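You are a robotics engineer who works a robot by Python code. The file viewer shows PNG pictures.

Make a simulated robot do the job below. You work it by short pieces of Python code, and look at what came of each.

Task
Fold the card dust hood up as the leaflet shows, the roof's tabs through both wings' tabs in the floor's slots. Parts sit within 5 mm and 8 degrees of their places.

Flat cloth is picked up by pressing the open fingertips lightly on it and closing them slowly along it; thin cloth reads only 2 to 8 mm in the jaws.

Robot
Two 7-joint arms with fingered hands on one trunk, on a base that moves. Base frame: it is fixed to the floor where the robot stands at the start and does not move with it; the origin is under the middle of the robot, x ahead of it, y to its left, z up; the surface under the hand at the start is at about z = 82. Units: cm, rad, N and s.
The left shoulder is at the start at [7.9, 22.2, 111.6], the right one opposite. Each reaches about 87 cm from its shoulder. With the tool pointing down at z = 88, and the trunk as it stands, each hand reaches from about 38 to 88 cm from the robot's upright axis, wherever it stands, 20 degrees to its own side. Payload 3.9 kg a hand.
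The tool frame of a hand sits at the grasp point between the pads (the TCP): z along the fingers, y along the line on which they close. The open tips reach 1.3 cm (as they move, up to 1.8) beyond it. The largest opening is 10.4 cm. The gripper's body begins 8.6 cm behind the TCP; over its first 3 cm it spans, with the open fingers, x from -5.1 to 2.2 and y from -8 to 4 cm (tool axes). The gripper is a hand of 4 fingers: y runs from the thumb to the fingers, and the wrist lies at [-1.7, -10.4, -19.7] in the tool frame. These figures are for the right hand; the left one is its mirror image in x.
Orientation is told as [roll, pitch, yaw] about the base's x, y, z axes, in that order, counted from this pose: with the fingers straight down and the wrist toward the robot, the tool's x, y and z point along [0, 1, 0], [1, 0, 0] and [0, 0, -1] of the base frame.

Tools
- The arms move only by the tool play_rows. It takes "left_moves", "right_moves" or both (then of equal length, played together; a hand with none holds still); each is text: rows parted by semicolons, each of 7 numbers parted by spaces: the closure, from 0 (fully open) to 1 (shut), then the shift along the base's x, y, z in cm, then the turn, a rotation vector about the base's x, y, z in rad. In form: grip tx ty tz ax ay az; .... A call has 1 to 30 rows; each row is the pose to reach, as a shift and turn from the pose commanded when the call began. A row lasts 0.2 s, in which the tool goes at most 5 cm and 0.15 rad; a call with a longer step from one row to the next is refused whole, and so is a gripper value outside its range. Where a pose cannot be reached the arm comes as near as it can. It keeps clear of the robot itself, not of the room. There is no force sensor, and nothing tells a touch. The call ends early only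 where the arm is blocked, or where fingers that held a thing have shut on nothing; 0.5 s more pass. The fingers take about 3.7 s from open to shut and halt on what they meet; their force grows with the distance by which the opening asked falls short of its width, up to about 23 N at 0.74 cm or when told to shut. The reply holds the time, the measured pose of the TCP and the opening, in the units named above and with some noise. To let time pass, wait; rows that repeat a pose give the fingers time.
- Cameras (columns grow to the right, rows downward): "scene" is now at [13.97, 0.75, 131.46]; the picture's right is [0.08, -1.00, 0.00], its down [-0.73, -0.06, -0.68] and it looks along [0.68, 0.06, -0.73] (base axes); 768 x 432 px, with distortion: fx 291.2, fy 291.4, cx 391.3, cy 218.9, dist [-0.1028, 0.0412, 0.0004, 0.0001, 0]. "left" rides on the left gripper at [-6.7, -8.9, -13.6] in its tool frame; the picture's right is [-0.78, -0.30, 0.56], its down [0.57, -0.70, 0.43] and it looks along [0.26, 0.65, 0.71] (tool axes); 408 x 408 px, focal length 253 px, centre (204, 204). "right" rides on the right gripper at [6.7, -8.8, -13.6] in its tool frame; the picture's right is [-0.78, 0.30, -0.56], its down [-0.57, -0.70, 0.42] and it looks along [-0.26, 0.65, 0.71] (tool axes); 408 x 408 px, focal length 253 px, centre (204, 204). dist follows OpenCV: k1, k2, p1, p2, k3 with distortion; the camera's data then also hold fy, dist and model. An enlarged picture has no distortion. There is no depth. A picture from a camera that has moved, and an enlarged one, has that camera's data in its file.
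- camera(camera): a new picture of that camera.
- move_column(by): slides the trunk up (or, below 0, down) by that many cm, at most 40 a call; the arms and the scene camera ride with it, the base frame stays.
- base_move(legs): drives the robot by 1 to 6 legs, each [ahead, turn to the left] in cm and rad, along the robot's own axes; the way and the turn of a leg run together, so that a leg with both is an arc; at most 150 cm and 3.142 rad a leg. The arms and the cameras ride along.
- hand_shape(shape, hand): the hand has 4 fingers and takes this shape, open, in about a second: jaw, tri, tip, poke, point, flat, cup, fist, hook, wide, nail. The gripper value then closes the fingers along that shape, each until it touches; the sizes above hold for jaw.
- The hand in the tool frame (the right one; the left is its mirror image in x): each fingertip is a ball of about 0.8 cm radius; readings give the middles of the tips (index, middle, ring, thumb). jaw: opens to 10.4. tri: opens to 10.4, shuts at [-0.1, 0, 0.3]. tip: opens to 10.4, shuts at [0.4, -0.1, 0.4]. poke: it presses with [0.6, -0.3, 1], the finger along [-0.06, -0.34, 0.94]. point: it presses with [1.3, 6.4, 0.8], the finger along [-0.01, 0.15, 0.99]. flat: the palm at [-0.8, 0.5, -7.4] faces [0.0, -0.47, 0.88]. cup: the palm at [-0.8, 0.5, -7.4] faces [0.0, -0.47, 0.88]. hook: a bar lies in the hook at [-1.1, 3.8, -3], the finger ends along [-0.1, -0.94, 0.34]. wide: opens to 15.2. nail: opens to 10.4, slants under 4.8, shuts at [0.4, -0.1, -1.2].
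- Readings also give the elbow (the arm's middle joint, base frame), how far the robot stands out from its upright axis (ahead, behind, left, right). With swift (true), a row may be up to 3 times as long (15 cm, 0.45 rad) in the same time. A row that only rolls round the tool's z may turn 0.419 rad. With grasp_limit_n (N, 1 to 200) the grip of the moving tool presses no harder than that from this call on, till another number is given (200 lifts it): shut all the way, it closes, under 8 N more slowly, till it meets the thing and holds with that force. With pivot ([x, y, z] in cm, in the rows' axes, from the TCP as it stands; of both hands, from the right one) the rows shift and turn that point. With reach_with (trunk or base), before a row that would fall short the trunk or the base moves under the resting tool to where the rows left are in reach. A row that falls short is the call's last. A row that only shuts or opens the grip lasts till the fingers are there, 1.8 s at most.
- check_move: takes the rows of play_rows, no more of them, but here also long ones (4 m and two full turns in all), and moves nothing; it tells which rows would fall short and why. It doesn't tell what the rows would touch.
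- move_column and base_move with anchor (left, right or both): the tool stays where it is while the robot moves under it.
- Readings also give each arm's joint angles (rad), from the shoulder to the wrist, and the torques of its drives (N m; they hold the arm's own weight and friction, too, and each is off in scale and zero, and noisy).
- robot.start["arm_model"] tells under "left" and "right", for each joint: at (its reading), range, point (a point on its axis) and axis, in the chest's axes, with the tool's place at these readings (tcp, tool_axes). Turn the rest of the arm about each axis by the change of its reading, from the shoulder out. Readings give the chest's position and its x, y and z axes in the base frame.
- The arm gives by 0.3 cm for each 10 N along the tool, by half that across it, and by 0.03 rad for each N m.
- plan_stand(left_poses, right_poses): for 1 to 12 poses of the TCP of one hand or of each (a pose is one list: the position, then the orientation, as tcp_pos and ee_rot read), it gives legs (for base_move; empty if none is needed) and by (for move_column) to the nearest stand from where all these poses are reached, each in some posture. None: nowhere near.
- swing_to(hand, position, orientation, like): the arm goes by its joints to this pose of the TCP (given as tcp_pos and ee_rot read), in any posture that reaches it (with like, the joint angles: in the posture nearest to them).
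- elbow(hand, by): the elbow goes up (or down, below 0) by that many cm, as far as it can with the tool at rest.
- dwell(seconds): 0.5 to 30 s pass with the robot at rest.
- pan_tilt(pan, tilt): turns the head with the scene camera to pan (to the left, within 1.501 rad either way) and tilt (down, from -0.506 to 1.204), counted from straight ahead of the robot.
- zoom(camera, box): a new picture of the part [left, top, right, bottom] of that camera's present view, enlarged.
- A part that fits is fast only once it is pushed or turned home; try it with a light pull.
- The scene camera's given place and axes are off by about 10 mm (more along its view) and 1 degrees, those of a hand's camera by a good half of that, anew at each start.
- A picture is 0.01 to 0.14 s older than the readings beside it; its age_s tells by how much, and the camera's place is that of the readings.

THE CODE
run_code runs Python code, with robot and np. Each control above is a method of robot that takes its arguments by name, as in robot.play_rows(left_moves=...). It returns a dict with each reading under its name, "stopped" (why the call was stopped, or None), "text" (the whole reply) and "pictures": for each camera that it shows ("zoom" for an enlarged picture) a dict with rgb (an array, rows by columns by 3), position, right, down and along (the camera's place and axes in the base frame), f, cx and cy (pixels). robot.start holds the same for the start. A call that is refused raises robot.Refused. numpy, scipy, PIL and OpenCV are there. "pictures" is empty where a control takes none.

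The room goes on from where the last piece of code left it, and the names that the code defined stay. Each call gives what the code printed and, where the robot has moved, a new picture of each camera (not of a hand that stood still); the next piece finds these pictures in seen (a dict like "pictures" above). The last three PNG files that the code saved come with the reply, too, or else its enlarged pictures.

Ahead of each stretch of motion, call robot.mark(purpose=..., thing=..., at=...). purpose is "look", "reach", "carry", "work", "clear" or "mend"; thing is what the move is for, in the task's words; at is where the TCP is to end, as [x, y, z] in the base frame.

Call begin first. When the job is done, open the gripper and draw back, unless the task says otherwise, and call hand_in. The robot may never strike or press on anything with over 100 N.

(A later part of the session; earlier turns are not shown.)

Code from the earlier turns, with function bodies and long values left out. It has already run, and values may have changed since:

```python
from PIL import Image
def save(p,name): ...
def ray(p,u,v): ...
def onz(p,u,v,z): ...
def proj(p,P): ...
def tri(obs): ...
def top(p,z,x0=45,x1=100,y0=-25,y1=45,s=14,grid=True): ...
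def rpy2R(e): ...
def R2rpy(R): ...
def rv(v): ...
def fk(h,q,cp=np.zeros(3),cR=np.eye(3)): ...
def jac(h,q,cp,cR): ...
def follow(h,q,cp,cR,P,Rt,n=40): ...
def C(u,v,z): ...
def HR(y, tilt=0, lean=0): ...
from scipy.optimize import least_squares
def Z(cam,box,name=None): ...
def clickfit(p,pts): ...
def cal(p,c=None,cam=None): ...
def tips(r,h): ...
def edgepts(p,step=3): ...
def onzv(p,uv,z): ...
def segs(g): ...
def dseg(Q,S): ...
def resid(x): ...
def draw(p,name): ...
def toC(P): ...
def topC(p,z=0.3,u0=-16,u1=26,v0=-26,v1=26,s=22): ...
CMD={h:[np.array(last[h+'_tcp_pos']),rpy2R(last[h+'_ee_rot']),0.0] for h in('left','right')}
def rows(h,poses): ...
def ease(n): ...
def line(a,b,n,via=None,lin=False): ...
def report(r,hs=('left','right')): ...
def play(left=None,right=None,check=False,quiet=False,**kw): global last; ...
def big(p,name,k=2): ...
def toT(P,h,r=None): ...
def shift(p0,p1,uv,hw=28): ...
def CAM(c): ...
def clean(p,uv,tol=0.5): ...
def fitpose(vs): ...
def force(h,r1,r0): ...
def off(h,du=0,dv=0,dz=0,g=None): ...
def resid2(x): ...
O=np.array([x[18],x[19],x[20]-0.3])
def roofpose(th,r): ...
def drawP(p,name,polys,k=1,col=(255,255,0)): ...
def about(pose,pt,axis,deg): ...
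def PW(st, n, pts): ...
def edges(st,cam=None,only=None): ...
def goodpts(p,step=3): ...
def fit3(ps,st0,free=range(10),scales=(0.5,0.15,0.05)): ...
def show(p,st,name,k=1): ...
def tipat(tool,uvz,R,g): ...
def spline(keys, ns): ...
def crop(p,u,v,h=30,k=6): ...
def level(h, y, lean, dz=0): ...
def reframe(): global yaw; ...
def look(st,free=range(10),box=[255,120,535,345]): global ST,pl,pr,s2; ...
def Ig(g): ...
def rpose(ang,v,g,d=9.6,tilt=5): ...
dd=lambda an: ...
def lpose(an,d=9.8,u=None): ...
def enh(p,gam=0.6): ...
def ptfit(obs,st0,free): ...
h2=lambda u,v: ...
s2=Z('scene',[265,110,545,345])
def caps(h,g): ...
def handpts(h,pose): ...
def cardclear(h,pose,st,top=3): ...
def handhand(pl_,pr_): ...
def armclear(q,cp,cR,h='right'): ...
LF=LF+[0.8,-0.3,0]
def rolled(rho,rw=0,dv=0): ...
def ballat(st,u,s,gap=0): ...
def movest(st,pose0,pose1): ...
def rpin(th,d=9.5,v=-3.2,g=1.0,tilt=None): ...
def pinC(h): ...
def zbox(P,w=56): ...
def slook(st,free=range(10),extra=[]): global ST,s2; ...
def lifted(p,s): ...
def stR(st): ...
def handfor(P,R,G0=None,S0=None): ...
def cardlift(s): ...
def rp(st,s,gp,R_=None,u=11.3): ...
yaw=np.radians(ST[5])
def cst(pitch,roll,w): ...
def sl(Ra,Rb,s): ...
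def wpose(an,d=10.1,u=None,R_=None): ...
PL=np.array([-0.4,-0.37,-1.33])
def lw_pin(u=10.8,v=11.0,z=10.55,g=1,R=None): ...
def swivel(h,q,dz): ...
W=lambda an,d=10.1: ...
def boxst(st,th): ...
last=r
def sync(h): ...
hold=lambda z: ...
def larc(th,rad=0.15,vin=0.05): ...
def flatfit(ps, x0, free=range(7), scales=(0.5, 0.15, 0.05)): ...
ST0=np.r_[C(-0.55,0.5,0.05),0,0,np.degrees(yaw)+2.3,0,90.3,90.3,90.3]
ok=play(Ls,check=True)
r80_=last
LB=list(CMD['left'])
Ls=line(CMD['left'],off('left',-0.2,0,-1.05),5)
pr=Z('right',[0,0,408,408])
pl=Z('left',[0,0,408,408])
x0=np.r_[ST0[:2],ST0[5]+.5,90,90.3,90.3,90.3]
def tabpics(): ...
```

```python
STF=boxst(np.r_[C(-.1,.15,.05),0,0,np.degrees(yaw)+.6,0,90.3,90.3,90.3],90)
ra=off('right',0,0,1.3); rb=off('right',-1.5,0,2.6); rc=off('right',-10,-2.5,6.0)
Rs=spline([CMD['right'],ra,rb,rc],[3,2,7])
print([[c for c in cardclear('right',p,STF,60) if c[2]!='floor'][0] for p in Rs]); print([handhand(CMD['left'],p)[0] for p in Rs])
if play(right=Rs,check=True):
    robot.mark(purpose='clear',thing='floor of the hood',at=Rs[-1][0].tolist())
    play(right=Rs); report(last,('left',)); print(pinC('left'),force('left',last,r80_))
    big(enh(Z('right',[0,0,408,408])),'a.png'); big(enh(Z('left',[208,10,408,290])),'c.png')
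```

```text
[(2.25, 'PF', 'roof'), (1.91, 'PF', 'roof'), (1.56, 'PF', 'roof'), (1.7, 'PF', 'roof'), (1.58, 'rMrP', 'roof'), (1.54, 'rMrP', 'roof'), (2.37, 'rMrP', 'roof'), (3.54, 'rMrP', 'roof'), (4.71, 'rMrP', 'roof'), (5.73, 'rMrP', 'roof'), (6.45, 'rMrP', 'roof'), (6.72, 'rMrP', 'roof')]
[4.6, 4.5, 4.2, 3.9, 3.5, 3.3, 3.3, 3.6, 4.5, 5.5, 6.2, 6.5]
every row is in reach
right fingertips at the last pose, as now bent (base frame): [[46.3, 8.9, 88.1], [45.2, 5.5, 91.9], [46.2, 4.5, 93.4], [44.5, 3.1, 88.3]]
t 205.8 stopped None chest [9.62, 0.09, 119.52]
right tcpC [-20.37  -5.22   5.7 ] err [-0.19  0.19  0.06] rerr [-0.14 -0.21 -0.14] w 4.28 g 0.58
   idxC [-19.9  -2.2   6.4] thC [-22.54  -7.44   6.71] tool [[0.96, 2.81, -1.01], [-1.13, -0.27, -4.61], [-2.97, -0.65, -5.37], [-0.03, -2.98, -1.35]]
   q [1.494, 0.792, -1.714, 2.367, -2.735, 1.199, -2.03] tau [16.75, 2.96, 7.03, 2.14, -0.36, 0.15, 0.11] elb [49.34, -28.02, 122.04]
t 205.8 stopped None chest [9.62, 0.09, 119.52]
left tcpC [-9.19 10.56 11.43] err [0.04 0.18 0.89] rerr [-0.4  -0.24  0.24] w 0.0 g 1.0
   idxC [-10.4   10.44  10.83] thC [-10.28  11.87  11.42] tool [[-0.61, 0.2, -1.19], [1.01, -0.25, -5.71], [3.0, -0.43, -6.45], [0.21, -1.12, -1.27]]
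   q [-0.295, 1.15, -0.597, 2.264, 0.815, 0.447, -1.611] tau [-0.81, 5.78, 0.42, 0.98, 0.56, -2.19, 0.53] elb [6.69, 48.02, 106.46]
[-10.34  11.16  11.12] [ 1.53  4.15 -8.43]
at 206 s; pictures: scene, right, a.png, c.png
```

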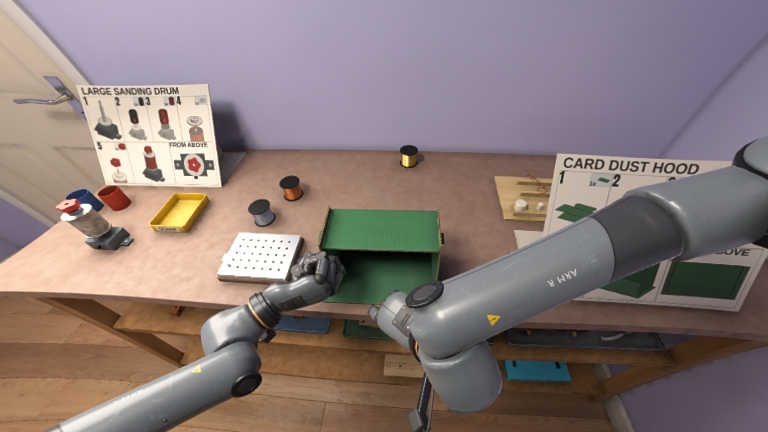

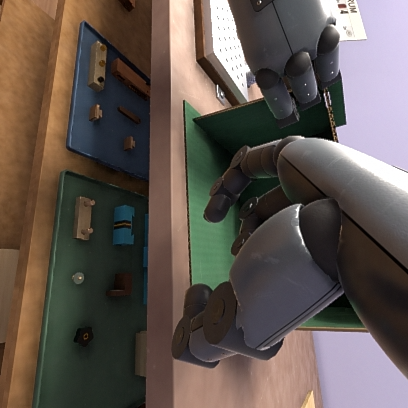

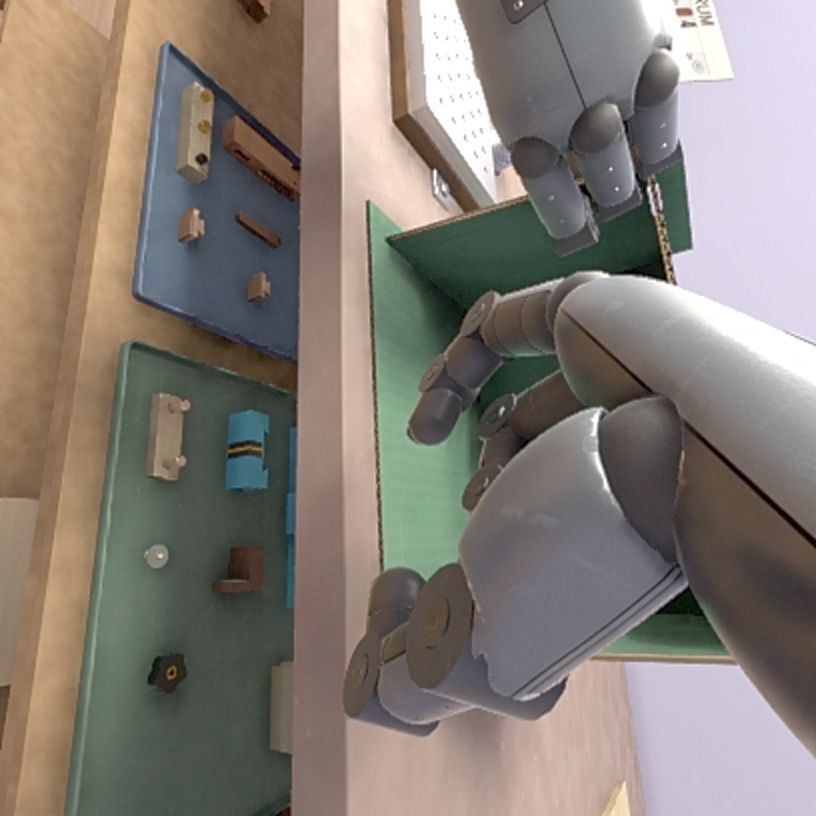

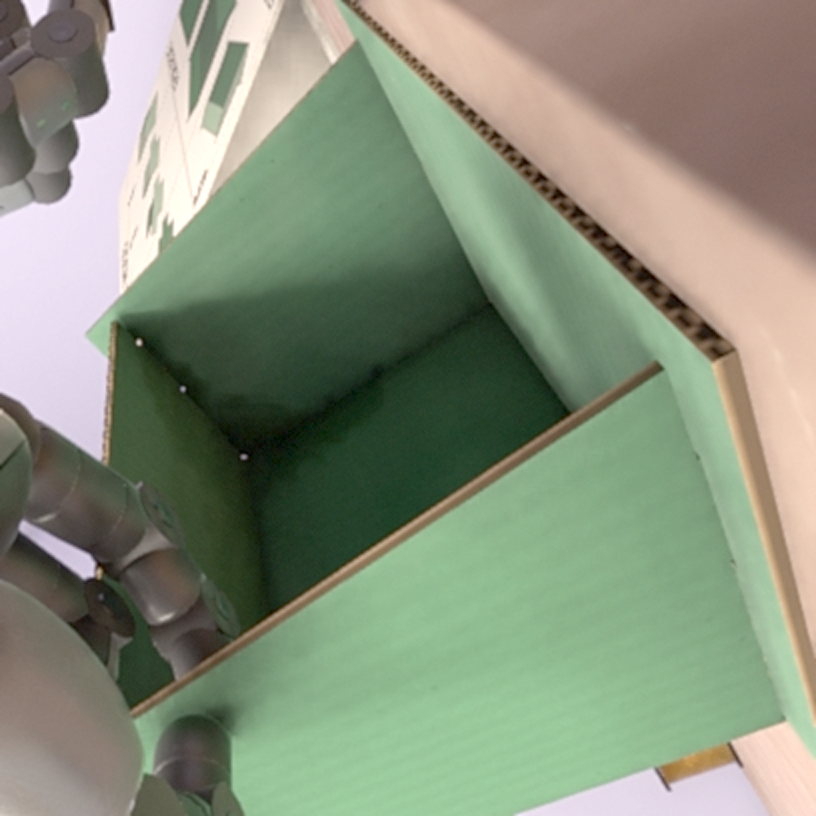

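```python
Lpress=list(CMD['left'])
Ls=line(CMD['left'],off('left',0.05,0.08,1.4),6)
robot.mark(purpose='work',thing="wings' tabs",at=Ls[-1][0].tolist())
play(Ls); print(pinC('left'),force('left',last,r80_))
big(enh(Z('right',[160,80,250,170])),'a.png'); big(enh(Z('left',[288,90,408,210])),'b.png'); big(enh(Z('left',[208,10,408,290])),'c.png')
```

```text
t 208.1 stopped None chest [9.77, 0.22, 119.56]
left tcpC [-9.34 10.57 12.04] err [-0.16  0.1   0.1 ] rerr [-0.06  0.16  0.23] w 0.0 g 1.0
   idxC [-10.55  10.44  11.45] thC [-10.53  11.83  11.79] tool [[-0.61, 0.2, -1.19], [1.01, -0.25, -5.71], [3.0, -0.43, -6.45], [-0.05, -1.1, -1.36]]
   q [-0.325, 1.157, -0.562, 2.297, 0.824, 0.419, -1.613] tau [3.96, 5.09, 6.2, 6.88, -0.83, 1.11, 0.15] elb [5.97, 47.95, 106.6]
[-10.54  11.14  11.62] [-1.08  6.77  6.86]
at 208 s; pictures: scene, left, a.png, b.png, c.png
```

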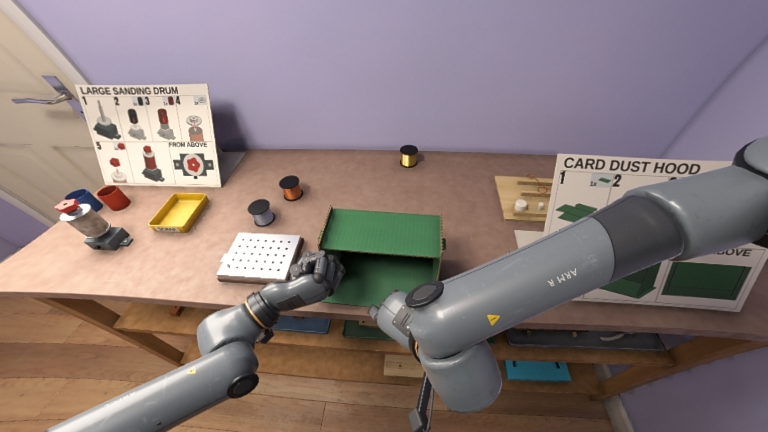

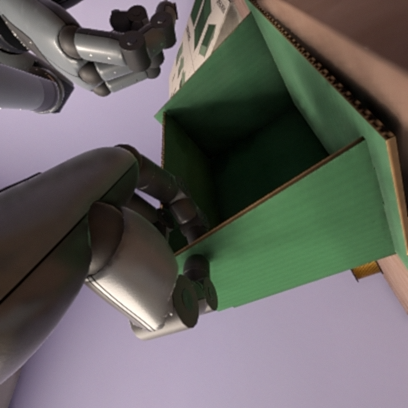

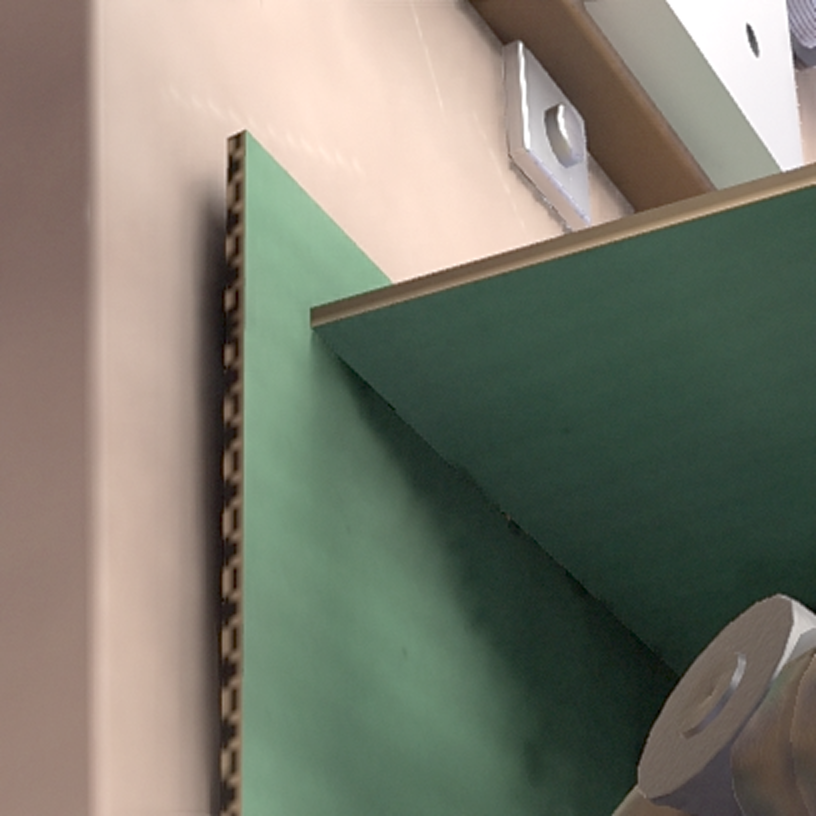

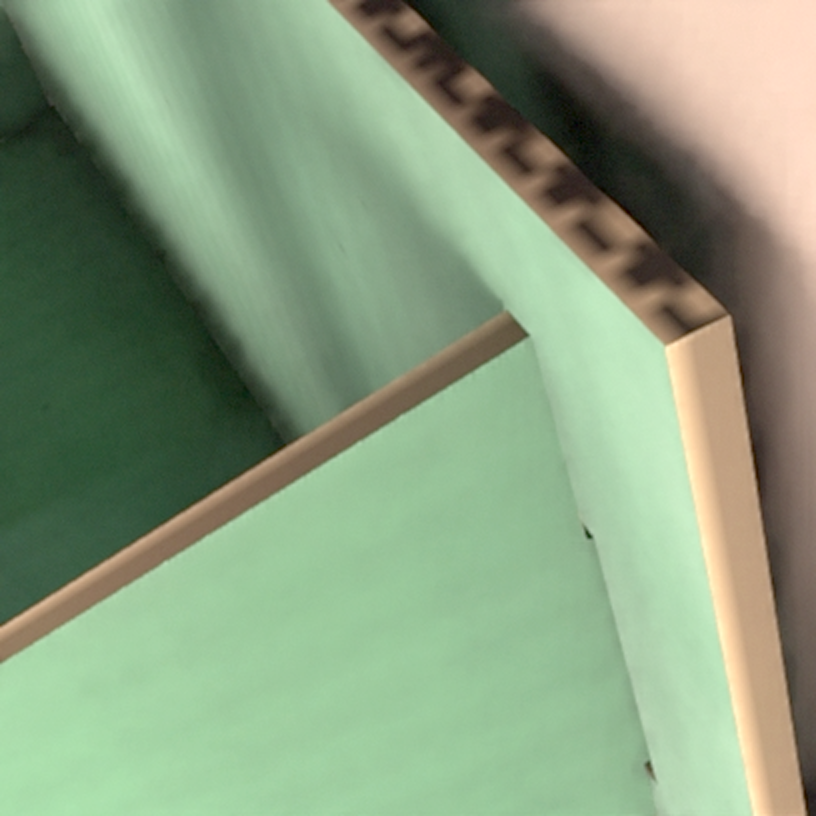

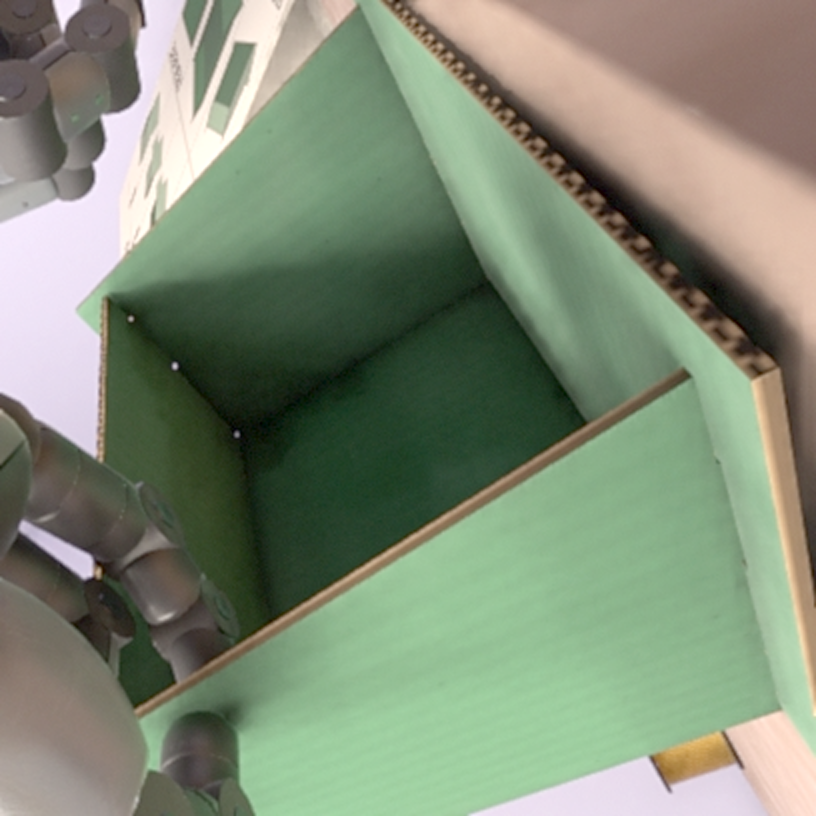

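```python
edges0=edges
def edges(st,pos):
    E=edges0(st,pos)
    if st[6]>70: E=np.concatenate([E,PW(st,'roof',[(13.82,10.8,.03),(13.82,-10.8,.03)])[None]])
    return E
s2=Z('scene',zbox(C(-6,0,8),230)); pr=Z('right',[0,0,408,408]); pl=Z('left',[0,0,408,408])
st0=STF.copy(); st0[5]-=1.5
def rigid(ps,st0,free=range(6),scales=(0.5,0.15,0.05)):
    # small rigid motion of the finished hood about its origin: dx,dy,dz,rx,ry,rz
    free=list(free); vs=[(cal(p),goodpts(p)) for p in ps]; Es=[edges(st0,q['position']) for q,_ in vs]
    def f(y):
        x=np.zeros(6); x[free]=y; out=[]
        for (q,uv),E in zip(vs,Es):
            E=st0[:3]+x[:3]+(E-st0[:3])@rv(np.radians(x[3:])).T; dep=(E-q['position'])@q['along']; E=E[dep.min(1)>3]
            out.append(dseg(uv,proj(q,E.reshape(-1,3)).reshape(-1,2,2))*np.linalg.norm(C(-5,0,5)-q['position'])/q['f'])
        return np.r_[np.concatenate(out),y*0.003]
    y=np.zeros(len(free))
    for fs in scales: s=least_squares(f,y,loss='cauchy',f_scale=fs,max_nfev=40); y=s.x
    x=np.zeros(6); x[free]=y; print('origin',st0[:3]+x[:3],'rx,ry',x[3:5],'yaw',round(st0[5]+x[5],2),'med',np.median(np.abs(s.fun)).round(3))
    return x,[st0[:3]+x[:3]+(E-st0[:3])@rv(np.radians(x[3:])).T for E in Es]
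x,Es=rigid([s2],st0); drawP(s2,'a.png',Es[0],1)
x3,Es=rigid([s2,pr,pl],st0); drawP(pr,'b.png',Es[1],2)
```

```text
origin [64.32 13.97 82.66] rx,ry [1.26 0.8 ] yaw 6.65 med 0.01
origin [64.71 14.23 82.46] rx,ry [2.18 0.2 ] yaw 6.91 med 0.052
at 208 s; pictures: a.png, b.png
```

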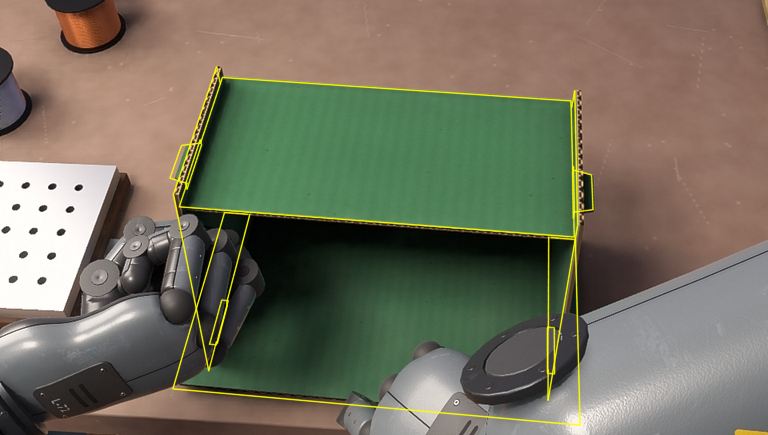

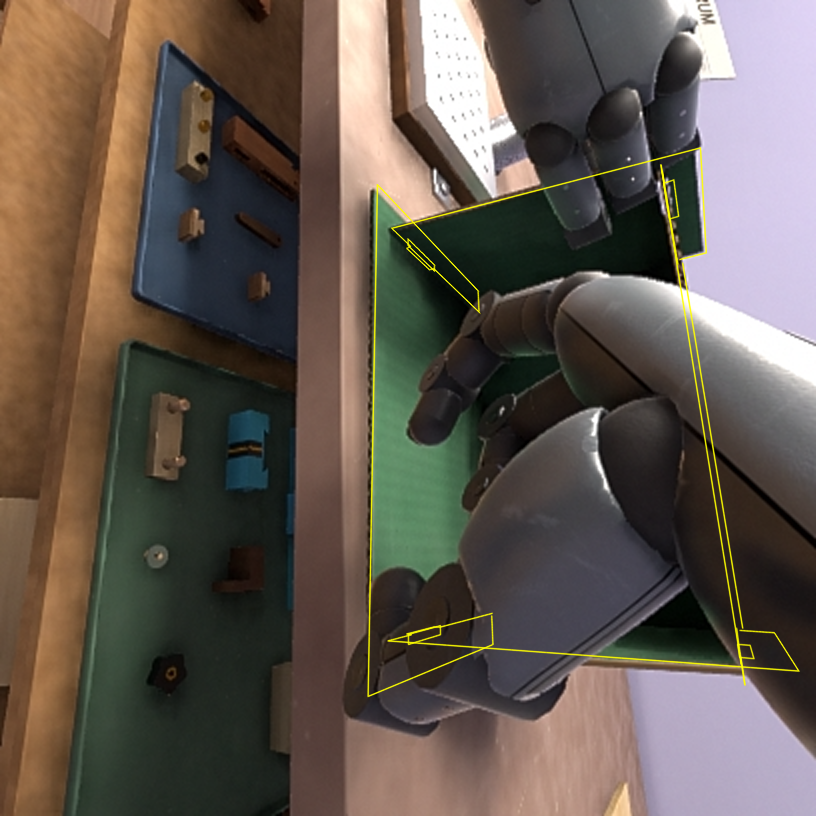

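```python
cur=np.array([64.7,14.1,0]); tgt=np.array([68.07,11.68,0]); D=rv([0,0,np.radians(8.4-6.8)])
pc=CMD['left'][0]+CMD['left'][1]@PL; pc2=tgt+D@(pc-cur); R2=rv([0,0,np.radians(2.3)])@CMD['left'][1]
la=[pc2-R2@PL,R2,1.0]; lb=[la[0]+[0,0,-0.85],R2,1.0]
Ls=spline([CMD['left'],la,lb],[8,4])
print([toC(P)[0].round(1) for n,P,r in handpts('left',lb) if n=='KK'],handhand(lb,CMD['right']))
if play(Ls,check=True):
    robot.mark(purpose='carry',thing='dust hood',at=Ls[-1][0].tolist())
    play(Ls); print(pinC('left'))
    s2=Z('scene',zbox(C(-4,-2,8),230)); pr=Z('right',[0,0,408,408]); pl=Z('left',[0,0,408,408])
    st0=boxst(np.r_[68.07,11.68,O[2]+.05,0,0,8.4,0,90.3,90.3,90.3],90.1); print(st0[:3])
    x,Es=rigid([s2],st0); x,Es=rigid([s2],st0,[0,1,5]); drawP(s2,'a.png',Es[0],1)
    x3,Es=rigid([s2,pr,pl],st0); drawP(pl,'b.png',Es[2],2)
```

```text
[array([-19.7,  17.1,   2.4])] (5.0, 'mMP', 'iMiP')
every row is in reach
left fingertips at the last pose, as now bent (base frame): [[56.8, 20.1, 92.2], [52.3, 20.7, 93.8], [51.4, 21.1, 95.6], [56.7, 21.5, 92.7]]
t 210.8 stopped None chest [9.72, 0.06, 119.53]
left tcpC [-6.44  7.28 11.52] err [ 0.06 -0.06  0.43] rerr [-0.04 -0.47 -0.25] w 0.0 g 1.0
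   idxC [-7.64  7.12 10.92] thC [-7.57  8.52 11.4 ] tool [[-0.61, 0.2, -1.19], [1.01, -0.25, -5.71], [3.0, -0.43, -6.45], [0.1, -1.1, -1.27]]
   q [-0.237, 0.944, -0.581, 2.239, 0.827, 0.267, -1.705] tau [2.01, 4.65, 2.48, 3.17, 0.09, -0.84, 0.41] elb [7.31, 44.94, 101.54]
[-7.61  7.82 11.16]
[68.03 11.67 82.13]
origin [68.52 11.13 81.9 ] rx,ry [ 0.15 -0.16] yaw 7.37 med 0.01
origin [68.31 10.83 82.13] rx,ry [0. 0.] yaw 6.95 med 0.03
origin [68.15 11.54 82.37] rx,ry [ 1.53 -0.02] yaw 7.79 med 0.061
at 211 s; pictures: scene, left, a.png, b.png
```

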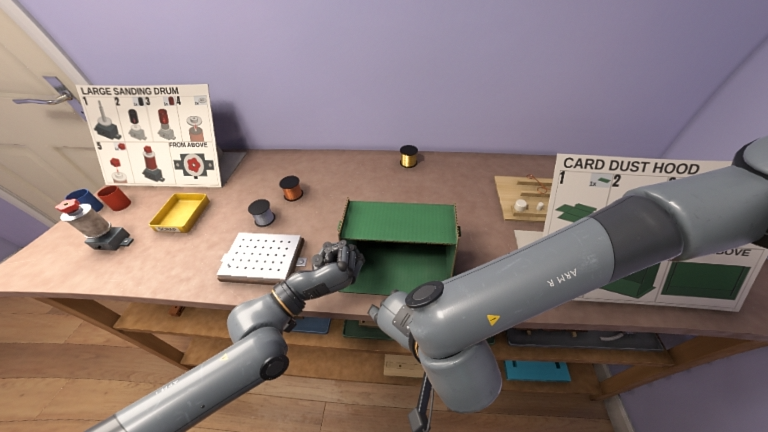

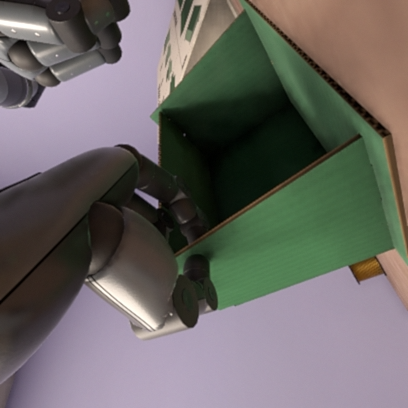

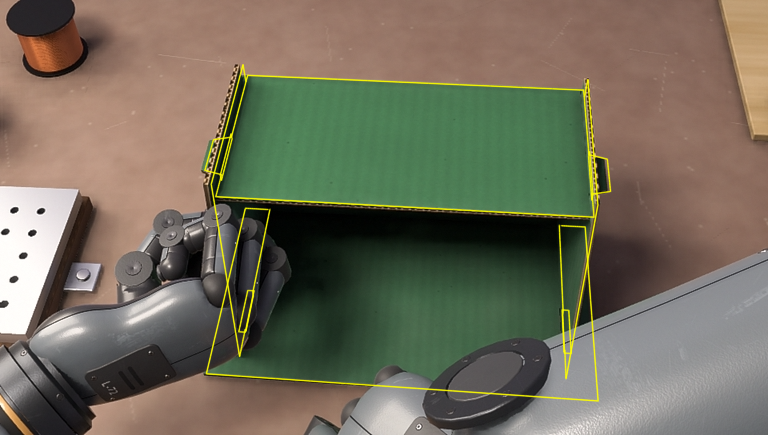

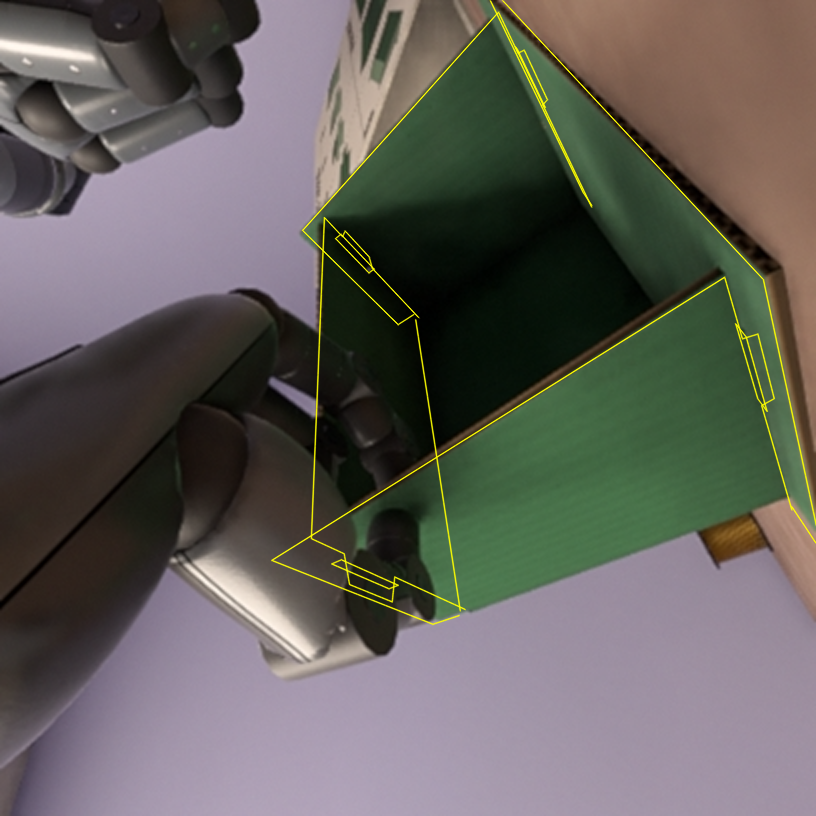

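```python
STF=boxst(np.r_[68.3,11.3,O[2]+.05,0,0,7.5,0,90.3,90.3,90.3],90.1)
cp=np.array(last['chest position']);cR=np.array(last['chest axes']).T
l1=off('left',-0.15,0.1,0.2); l2=[l1[0],l1[1],0.78]; l3=off('left',-3.5,0.4,0.9,g=0.6)
l4=off('left',-9,9,5,g=0.0); l4[1]=about(CMD['left'],(0,0,0),(0,-1,0),0)[1]
Ls=[l1,l2]+spline([l2,l3,l4],[5,11])
r4=off('right',0,-12,5,g=0.0); Rs=line(CMD['right'],r4,len(Ls))
print([cardclear('left',p,STF,1)[0] for p in Ls]); print(min(handhand(a,b)[0] for a,b in zip(Ls,Rs)),min(cardclear('right',p,STF,1)[0] for p in Rs))
q,e,pts=follow('right',last['right_joint angles'],cp,cR,r4[0],r4[1]); print(q,e,armclear(q,cp,cR),min(float(np.linalg.norm(P[:,None]-LF[None],axis=2).min()-r) for n,P,r in handpts('right',r4)))
q,e,pts=follow('left',last['left_joint angles'],cp,cR,l4[0],l4[1]); print(q,e,pts[3])
play(Ls,Rs,check=True)
```

```text
[(-0.47, 'tTtD', 'lw'), (0.13, 'mPmD', 'lw'), (0.39, 'mPmD', 'lw'), (0.72, 'tTtD', 'lw'), (1.07, 'tTtD', 'lw'), (1.71, 'tTtD', 'lw'), (2.39, 'tTtD', 'lw'), (3.18, 'tTtD', 'lw'), (4.0, 'iDiT', 'lw'), (4.46, 'iDiT', 'lw'), (5.01, 'iDiT', 'lw'), (5.64, 'iDiT', 'lw'), (6.34, 'iDiT', 'lw'), (7.03, 'iDiT', 'lw'), (7.67, 'iDiT', 'lw'), (8.2, 'iDiT', 'lw'), (8.56, 'iDiT', 'lw'), (8.69, 'iDiT', 'lw')]
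5.1 (7.37, 'rMrP', 'rw')
[ 1.7   1.47 -1.92  2.51 -2.67  0.81 -2.23] 7.424802983595725 [35.5, 24.2, 23.7, 19.7] 17.988527675804654
[-0.83  1.35 -0.18  2.46  0.78  0.6  -1.53] 6.593917457999024e-05 [ -0.08  48.62 115.86]
right hand would fall short: row 10, 11, 12, 13, 14, 15, 16, 17, 18 (row 10: joint 4 at its end (1 is at the shoulder); short by 0.9 cm and 0.0 rad; the last pose is in reach with the trunk moved by 5.0 cm; with reach_with the robot looks for a place from which the rows are in reach)
left fingertips at the last pose, as now bent (base frame): [[46.6, 27.7, 97.2], [42.0, 28.2, 98.8], [41.1, 28.6, 100.6], [46.4, 29.1, 97.8]]
right fingertips at the last pose, as now bent (base frame): [[48.1, -3.1, 93.1], [47.0, -6.3, 96.9], [48.1, -7.4, 98.4], [46.4, -8.7, 93.3]]
at 211 s; pictures: scene
```

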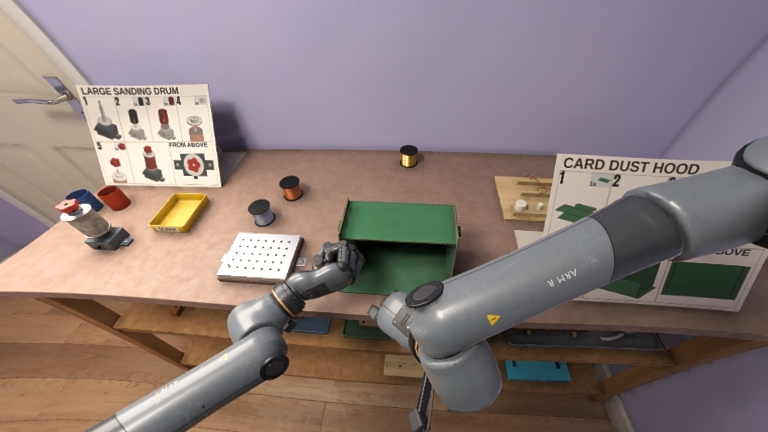

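```python
l4=off('left',-7,5,3,g=0.0)
Ls=[l1,l2]+spline([l2,l3,l4],[5,11])
Rs=[list(CMD['right'])]*2+line(CMD['right'],off('right',g=0.0),16,lin=True)
print(min(cardclear('left',p,STF,1)[0] for p in Ls[5:]),min(handhand(a,b)[0] for a,b in zip(Ls,Rs)))
if play(Ls,Rs,check=True):
    robot.mark(purpose='clear',thing='dust hood',at=Ls[-1][0].tolist())
    play(Ls,Rs)
    big(enh(Z('left',[0,0,408,408])),'b.png'); big(enh(Z('right',[0,0,408,408])),'c.png'); Z('scene',zbox(C(-4,-2,8),230),'a.png')
```

```text
(1.76, 'tTtD', 'lw') 2.6
every row is in reach
left fingertips at the last pose, as now bent (base frame): [[49.1, 24.0, 95.2], [44.6, 24.6, 96.8], [43.7, 25.0, 98.6], [49.0, 25.4, 95.8]]
right fingertips at the last pose, as now bent (base frame): [[46.3, 8.8, 88.1], [45.2, 5.5, 91.9], [46.2, 4.5, 93.4], [44.5, 3.2, 88.3]]
t 216.2 stopped None chest [9.76, 0.02, 119.62]
left tcpC [-13.6   12.4   14.25] err [-0.1   0.06  0.16] rerr [-0.06  0.1  -0.28] w 10.42 g 0.0
   idxC [-14.05   6.39  14.04] thC [-12.8   18.27  13.32] tool [[-1.19, 5.9, 0.24], [1.09, -0.42, -4.64], [3.01, -0.66, -5.39], [0.04, -6.0, 0.1]]
   q [-0.593, 1.211, -0.391, 2.436, 0.806, 0.454, -1.635] tau [2.87, 4.63, 5.17, 6.32, -0.75, 1.16, 0.18] elb [1.49, 47.41, 110.45]
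right tcpC [-20.31  -5.34   5.63] err [-0.13  0.07 -0.01] rerr [-0.12 -0.16 -0.13] w 9.94 g 0.0
   idxC [-17.81  -0.01   5.22] thC [-23.65 -10.29   5.1 ] tool [[1.18, 5.77, 0.36], [-1.13, -0.27, -4.61], [-2.97, -0.65, -5.37], [0.03, -6.0, 0.09]]
   q [1.496, 0.792, -1.712, 2.37, -2.731, 1.201, -2.03] tau [17.96, 3.69, 6.84, 2.62, -0.33, 0.22, 0.18] elb [49.7, -28.09, 122.38]
at 216 s; pictures: scene, right, left, b.png, c.png, a.png
```

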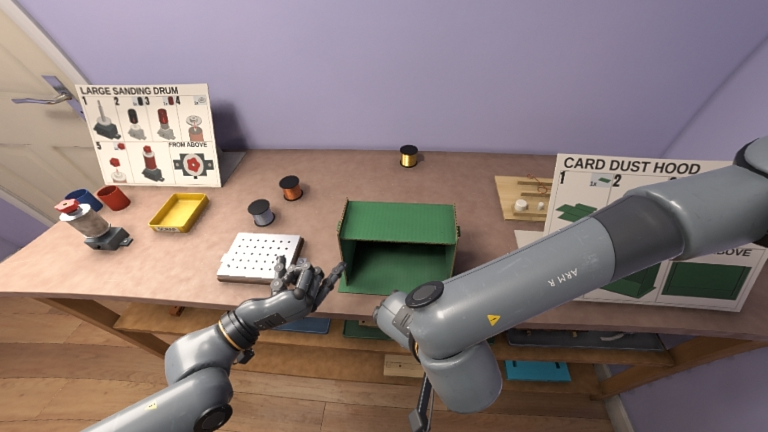

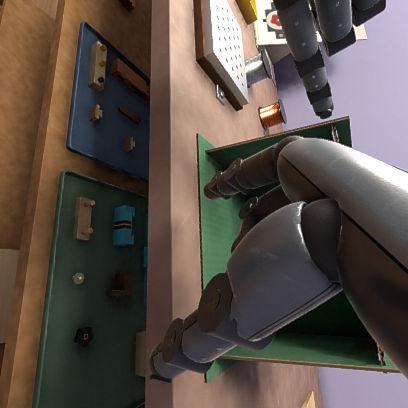

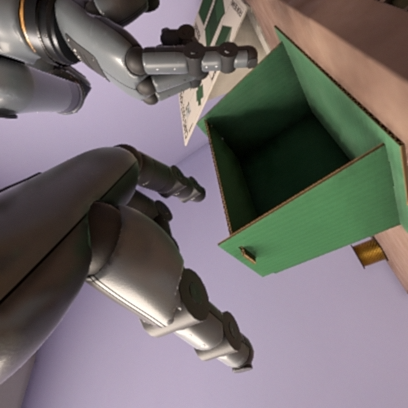

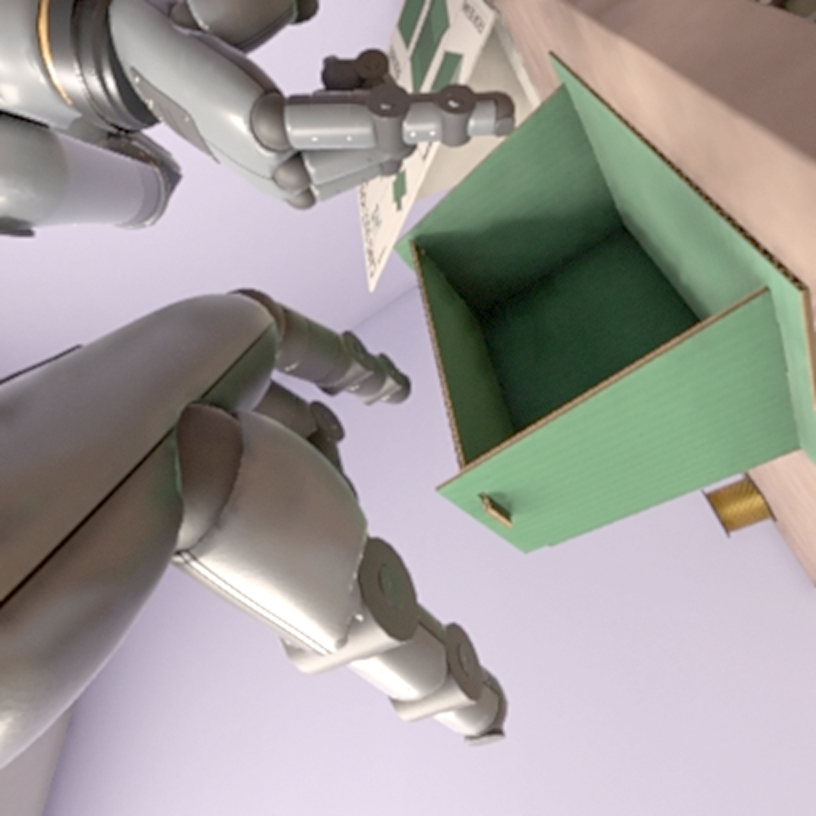

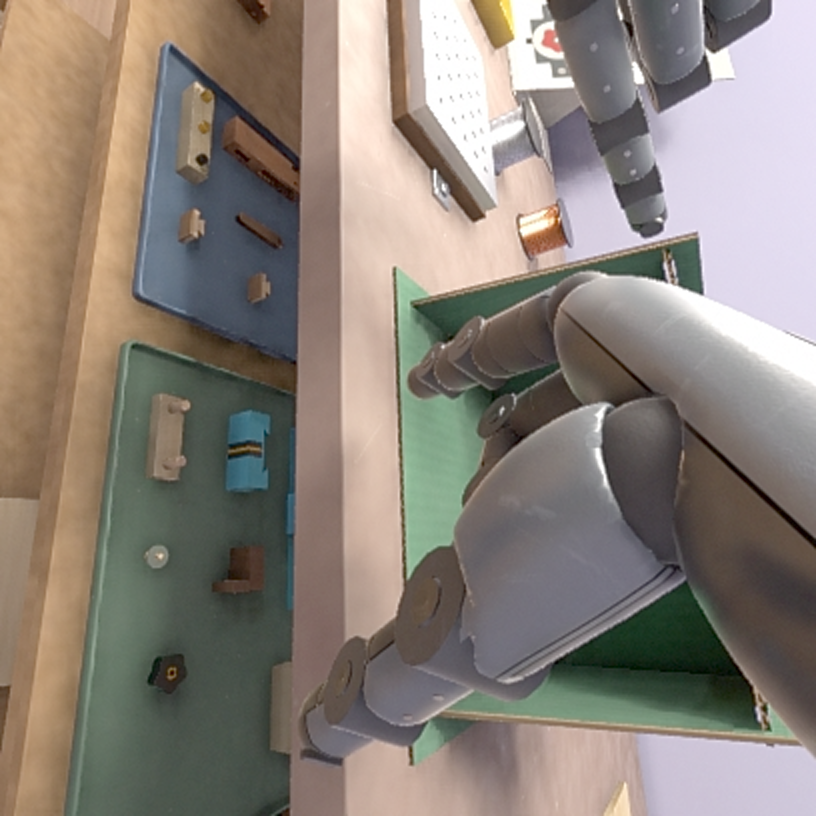

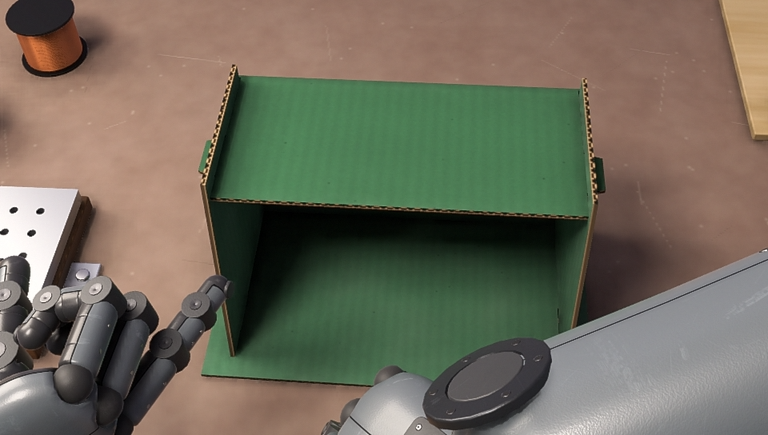

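```python
robot.mark(purpose='clear',thing='dust hood',at=(np.array(last['left_tcp_pos'])-10*cR[:,0]).tolist())
r=robot.base_move(legs=[[-10,0]]); last=r; print(r['stopped'],r['time_s'],r['robot x, y, heading'],r['left_width'],r['right_width'])
s2=Z('scene',zbox(C(-4,-2,8),200),'a.png')
pl=Z('left',[190,40,390,270]); big(enh(pl),'b.png'); pr=Z('right',[180,150,340,400]); big(enh(pr),'c.png')
x,Es=rigid([s2],STF)
st=fit3([pl],STF); 
```

```text
None 217.9 [0.0, -1.28, 0.127] 10.42 9.94
origin [68.32 11.15 82.96] rx,ry [-0.22 -3.57] yaw 6.87 med 0.009
origin [ 2.83 -3.64  0.9 ] rpy [  8.44 -90.62 -10.09] floor,roof,lw,rw [89.28 88.07 90.48 88.17] med 0.012
at 218 s; pictures: scene, right, left, a.png, b.png, c.png
```

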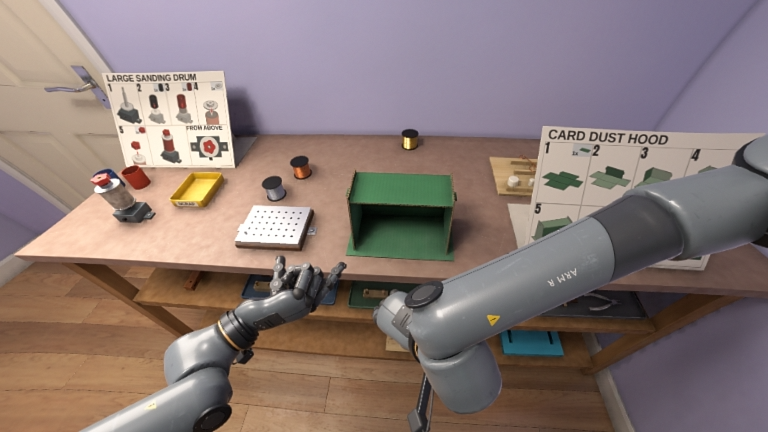

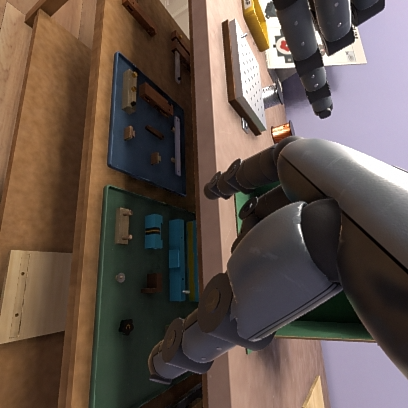

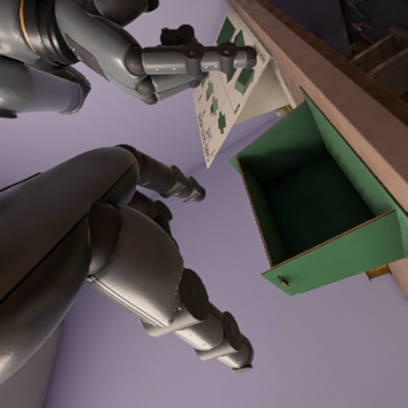

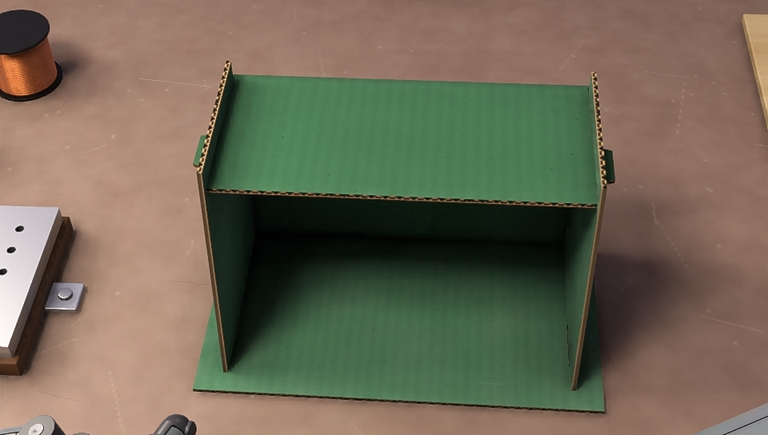

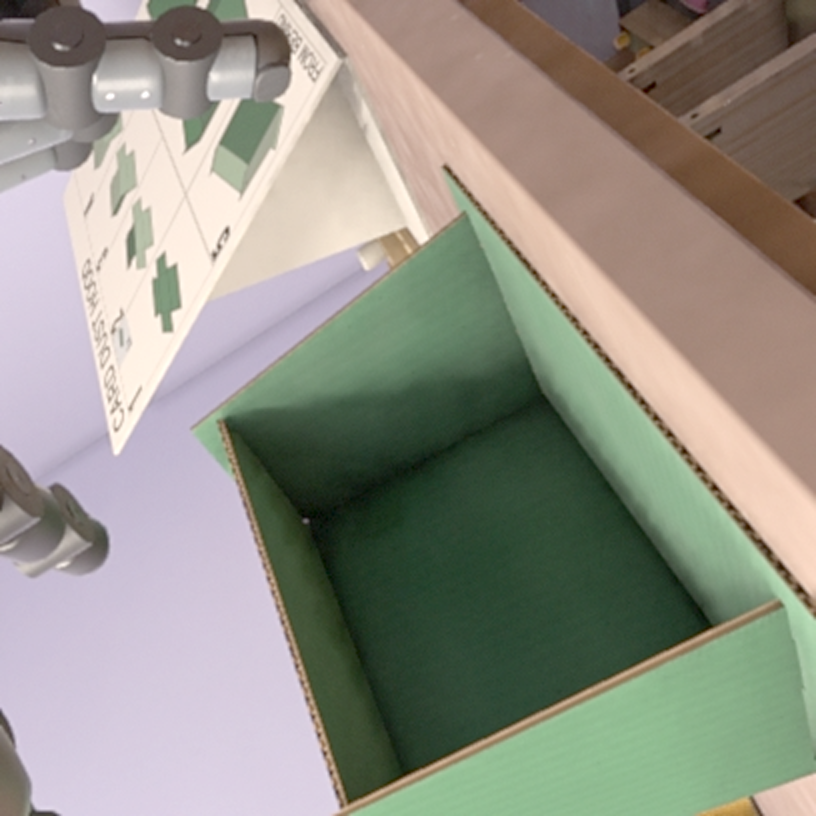

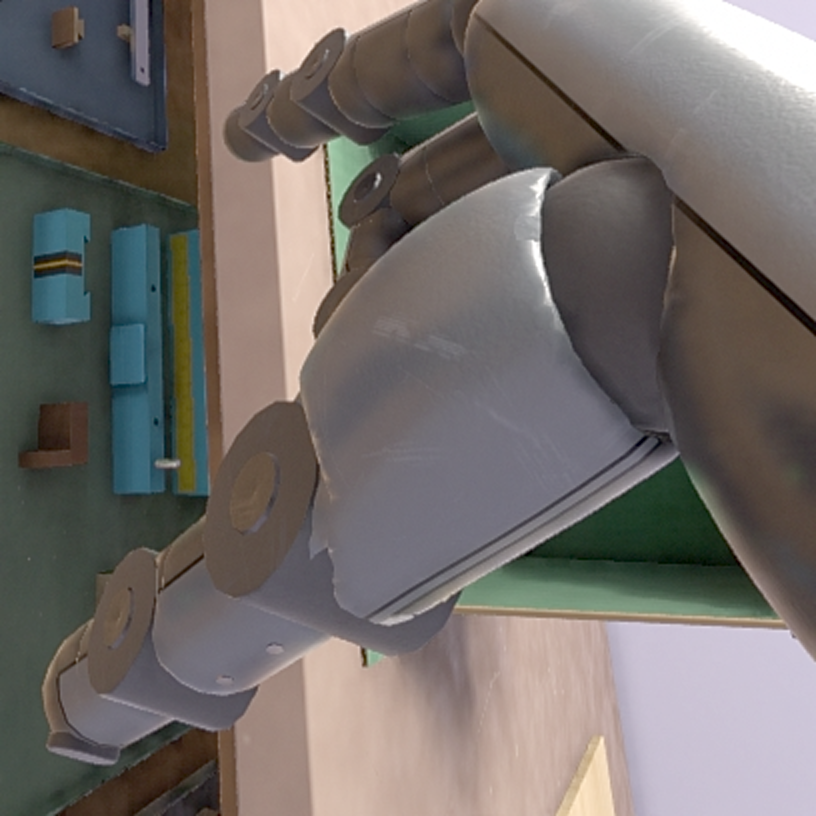

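```python
ims=[]
for n,pt in (('roof',(20.8,11.3,.16)),('roof',(20.8,-11.3,.16)),('lw',(0,20.5,.16)),('rw',(0,-20.5,.16))):
    ims.append(enh(Z('scene',zbox(PW(STF,n,[pt])[0],60)))['rgb'][:420,:760])
Image.fromarray(np.vstack([np.hstack(ims[:2]),np.hstack(ims[2:])])).save('a.png')
big(enh(Z('left',[258,170,408,320])),'b.png')
Image.fromarray(robot.start['pictures']['scene']['rgb']).save('c.png')
```

```text
at 218 s; pictures: a.png, b.png, c.png
```

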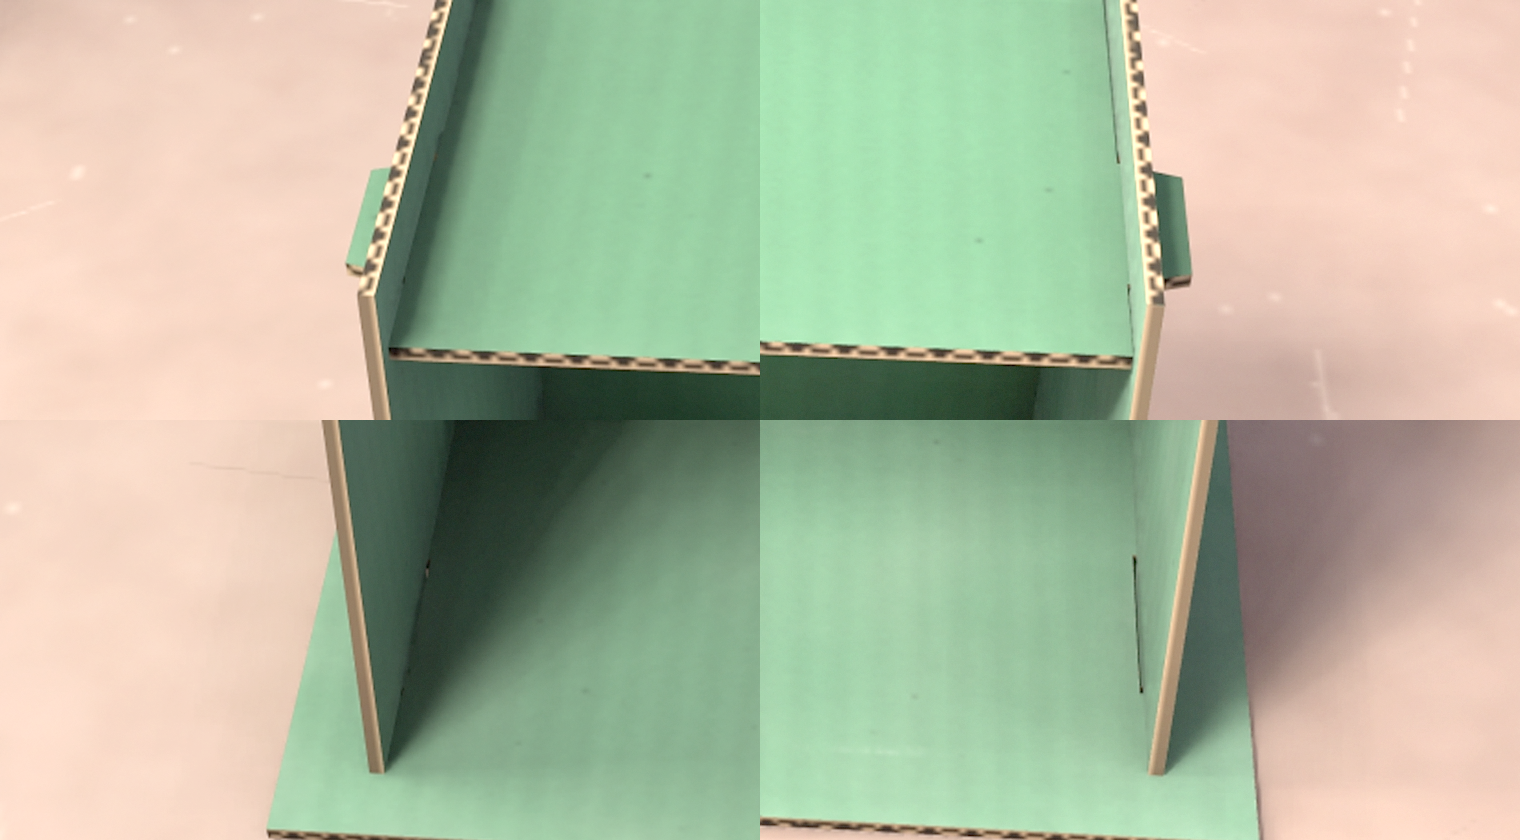

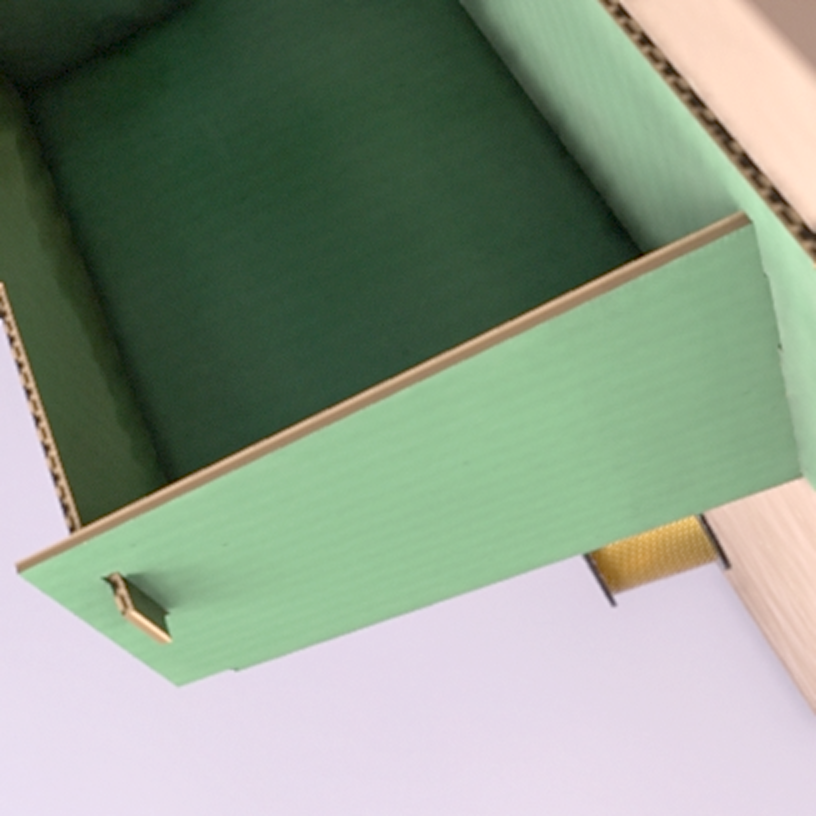

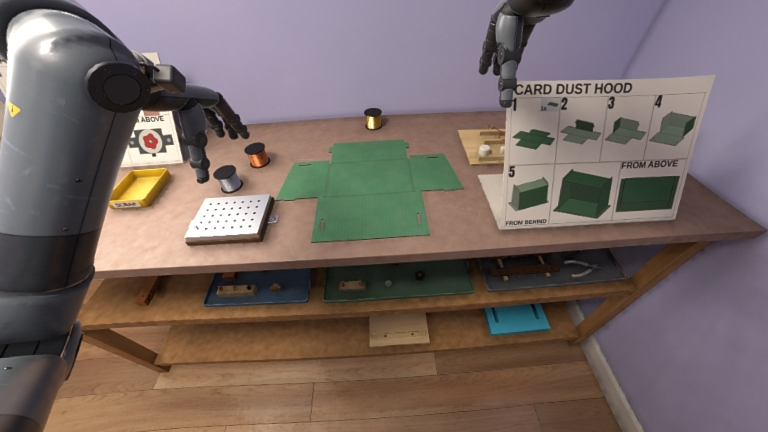

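Request:
hand_in()

```text
Handed in.
```

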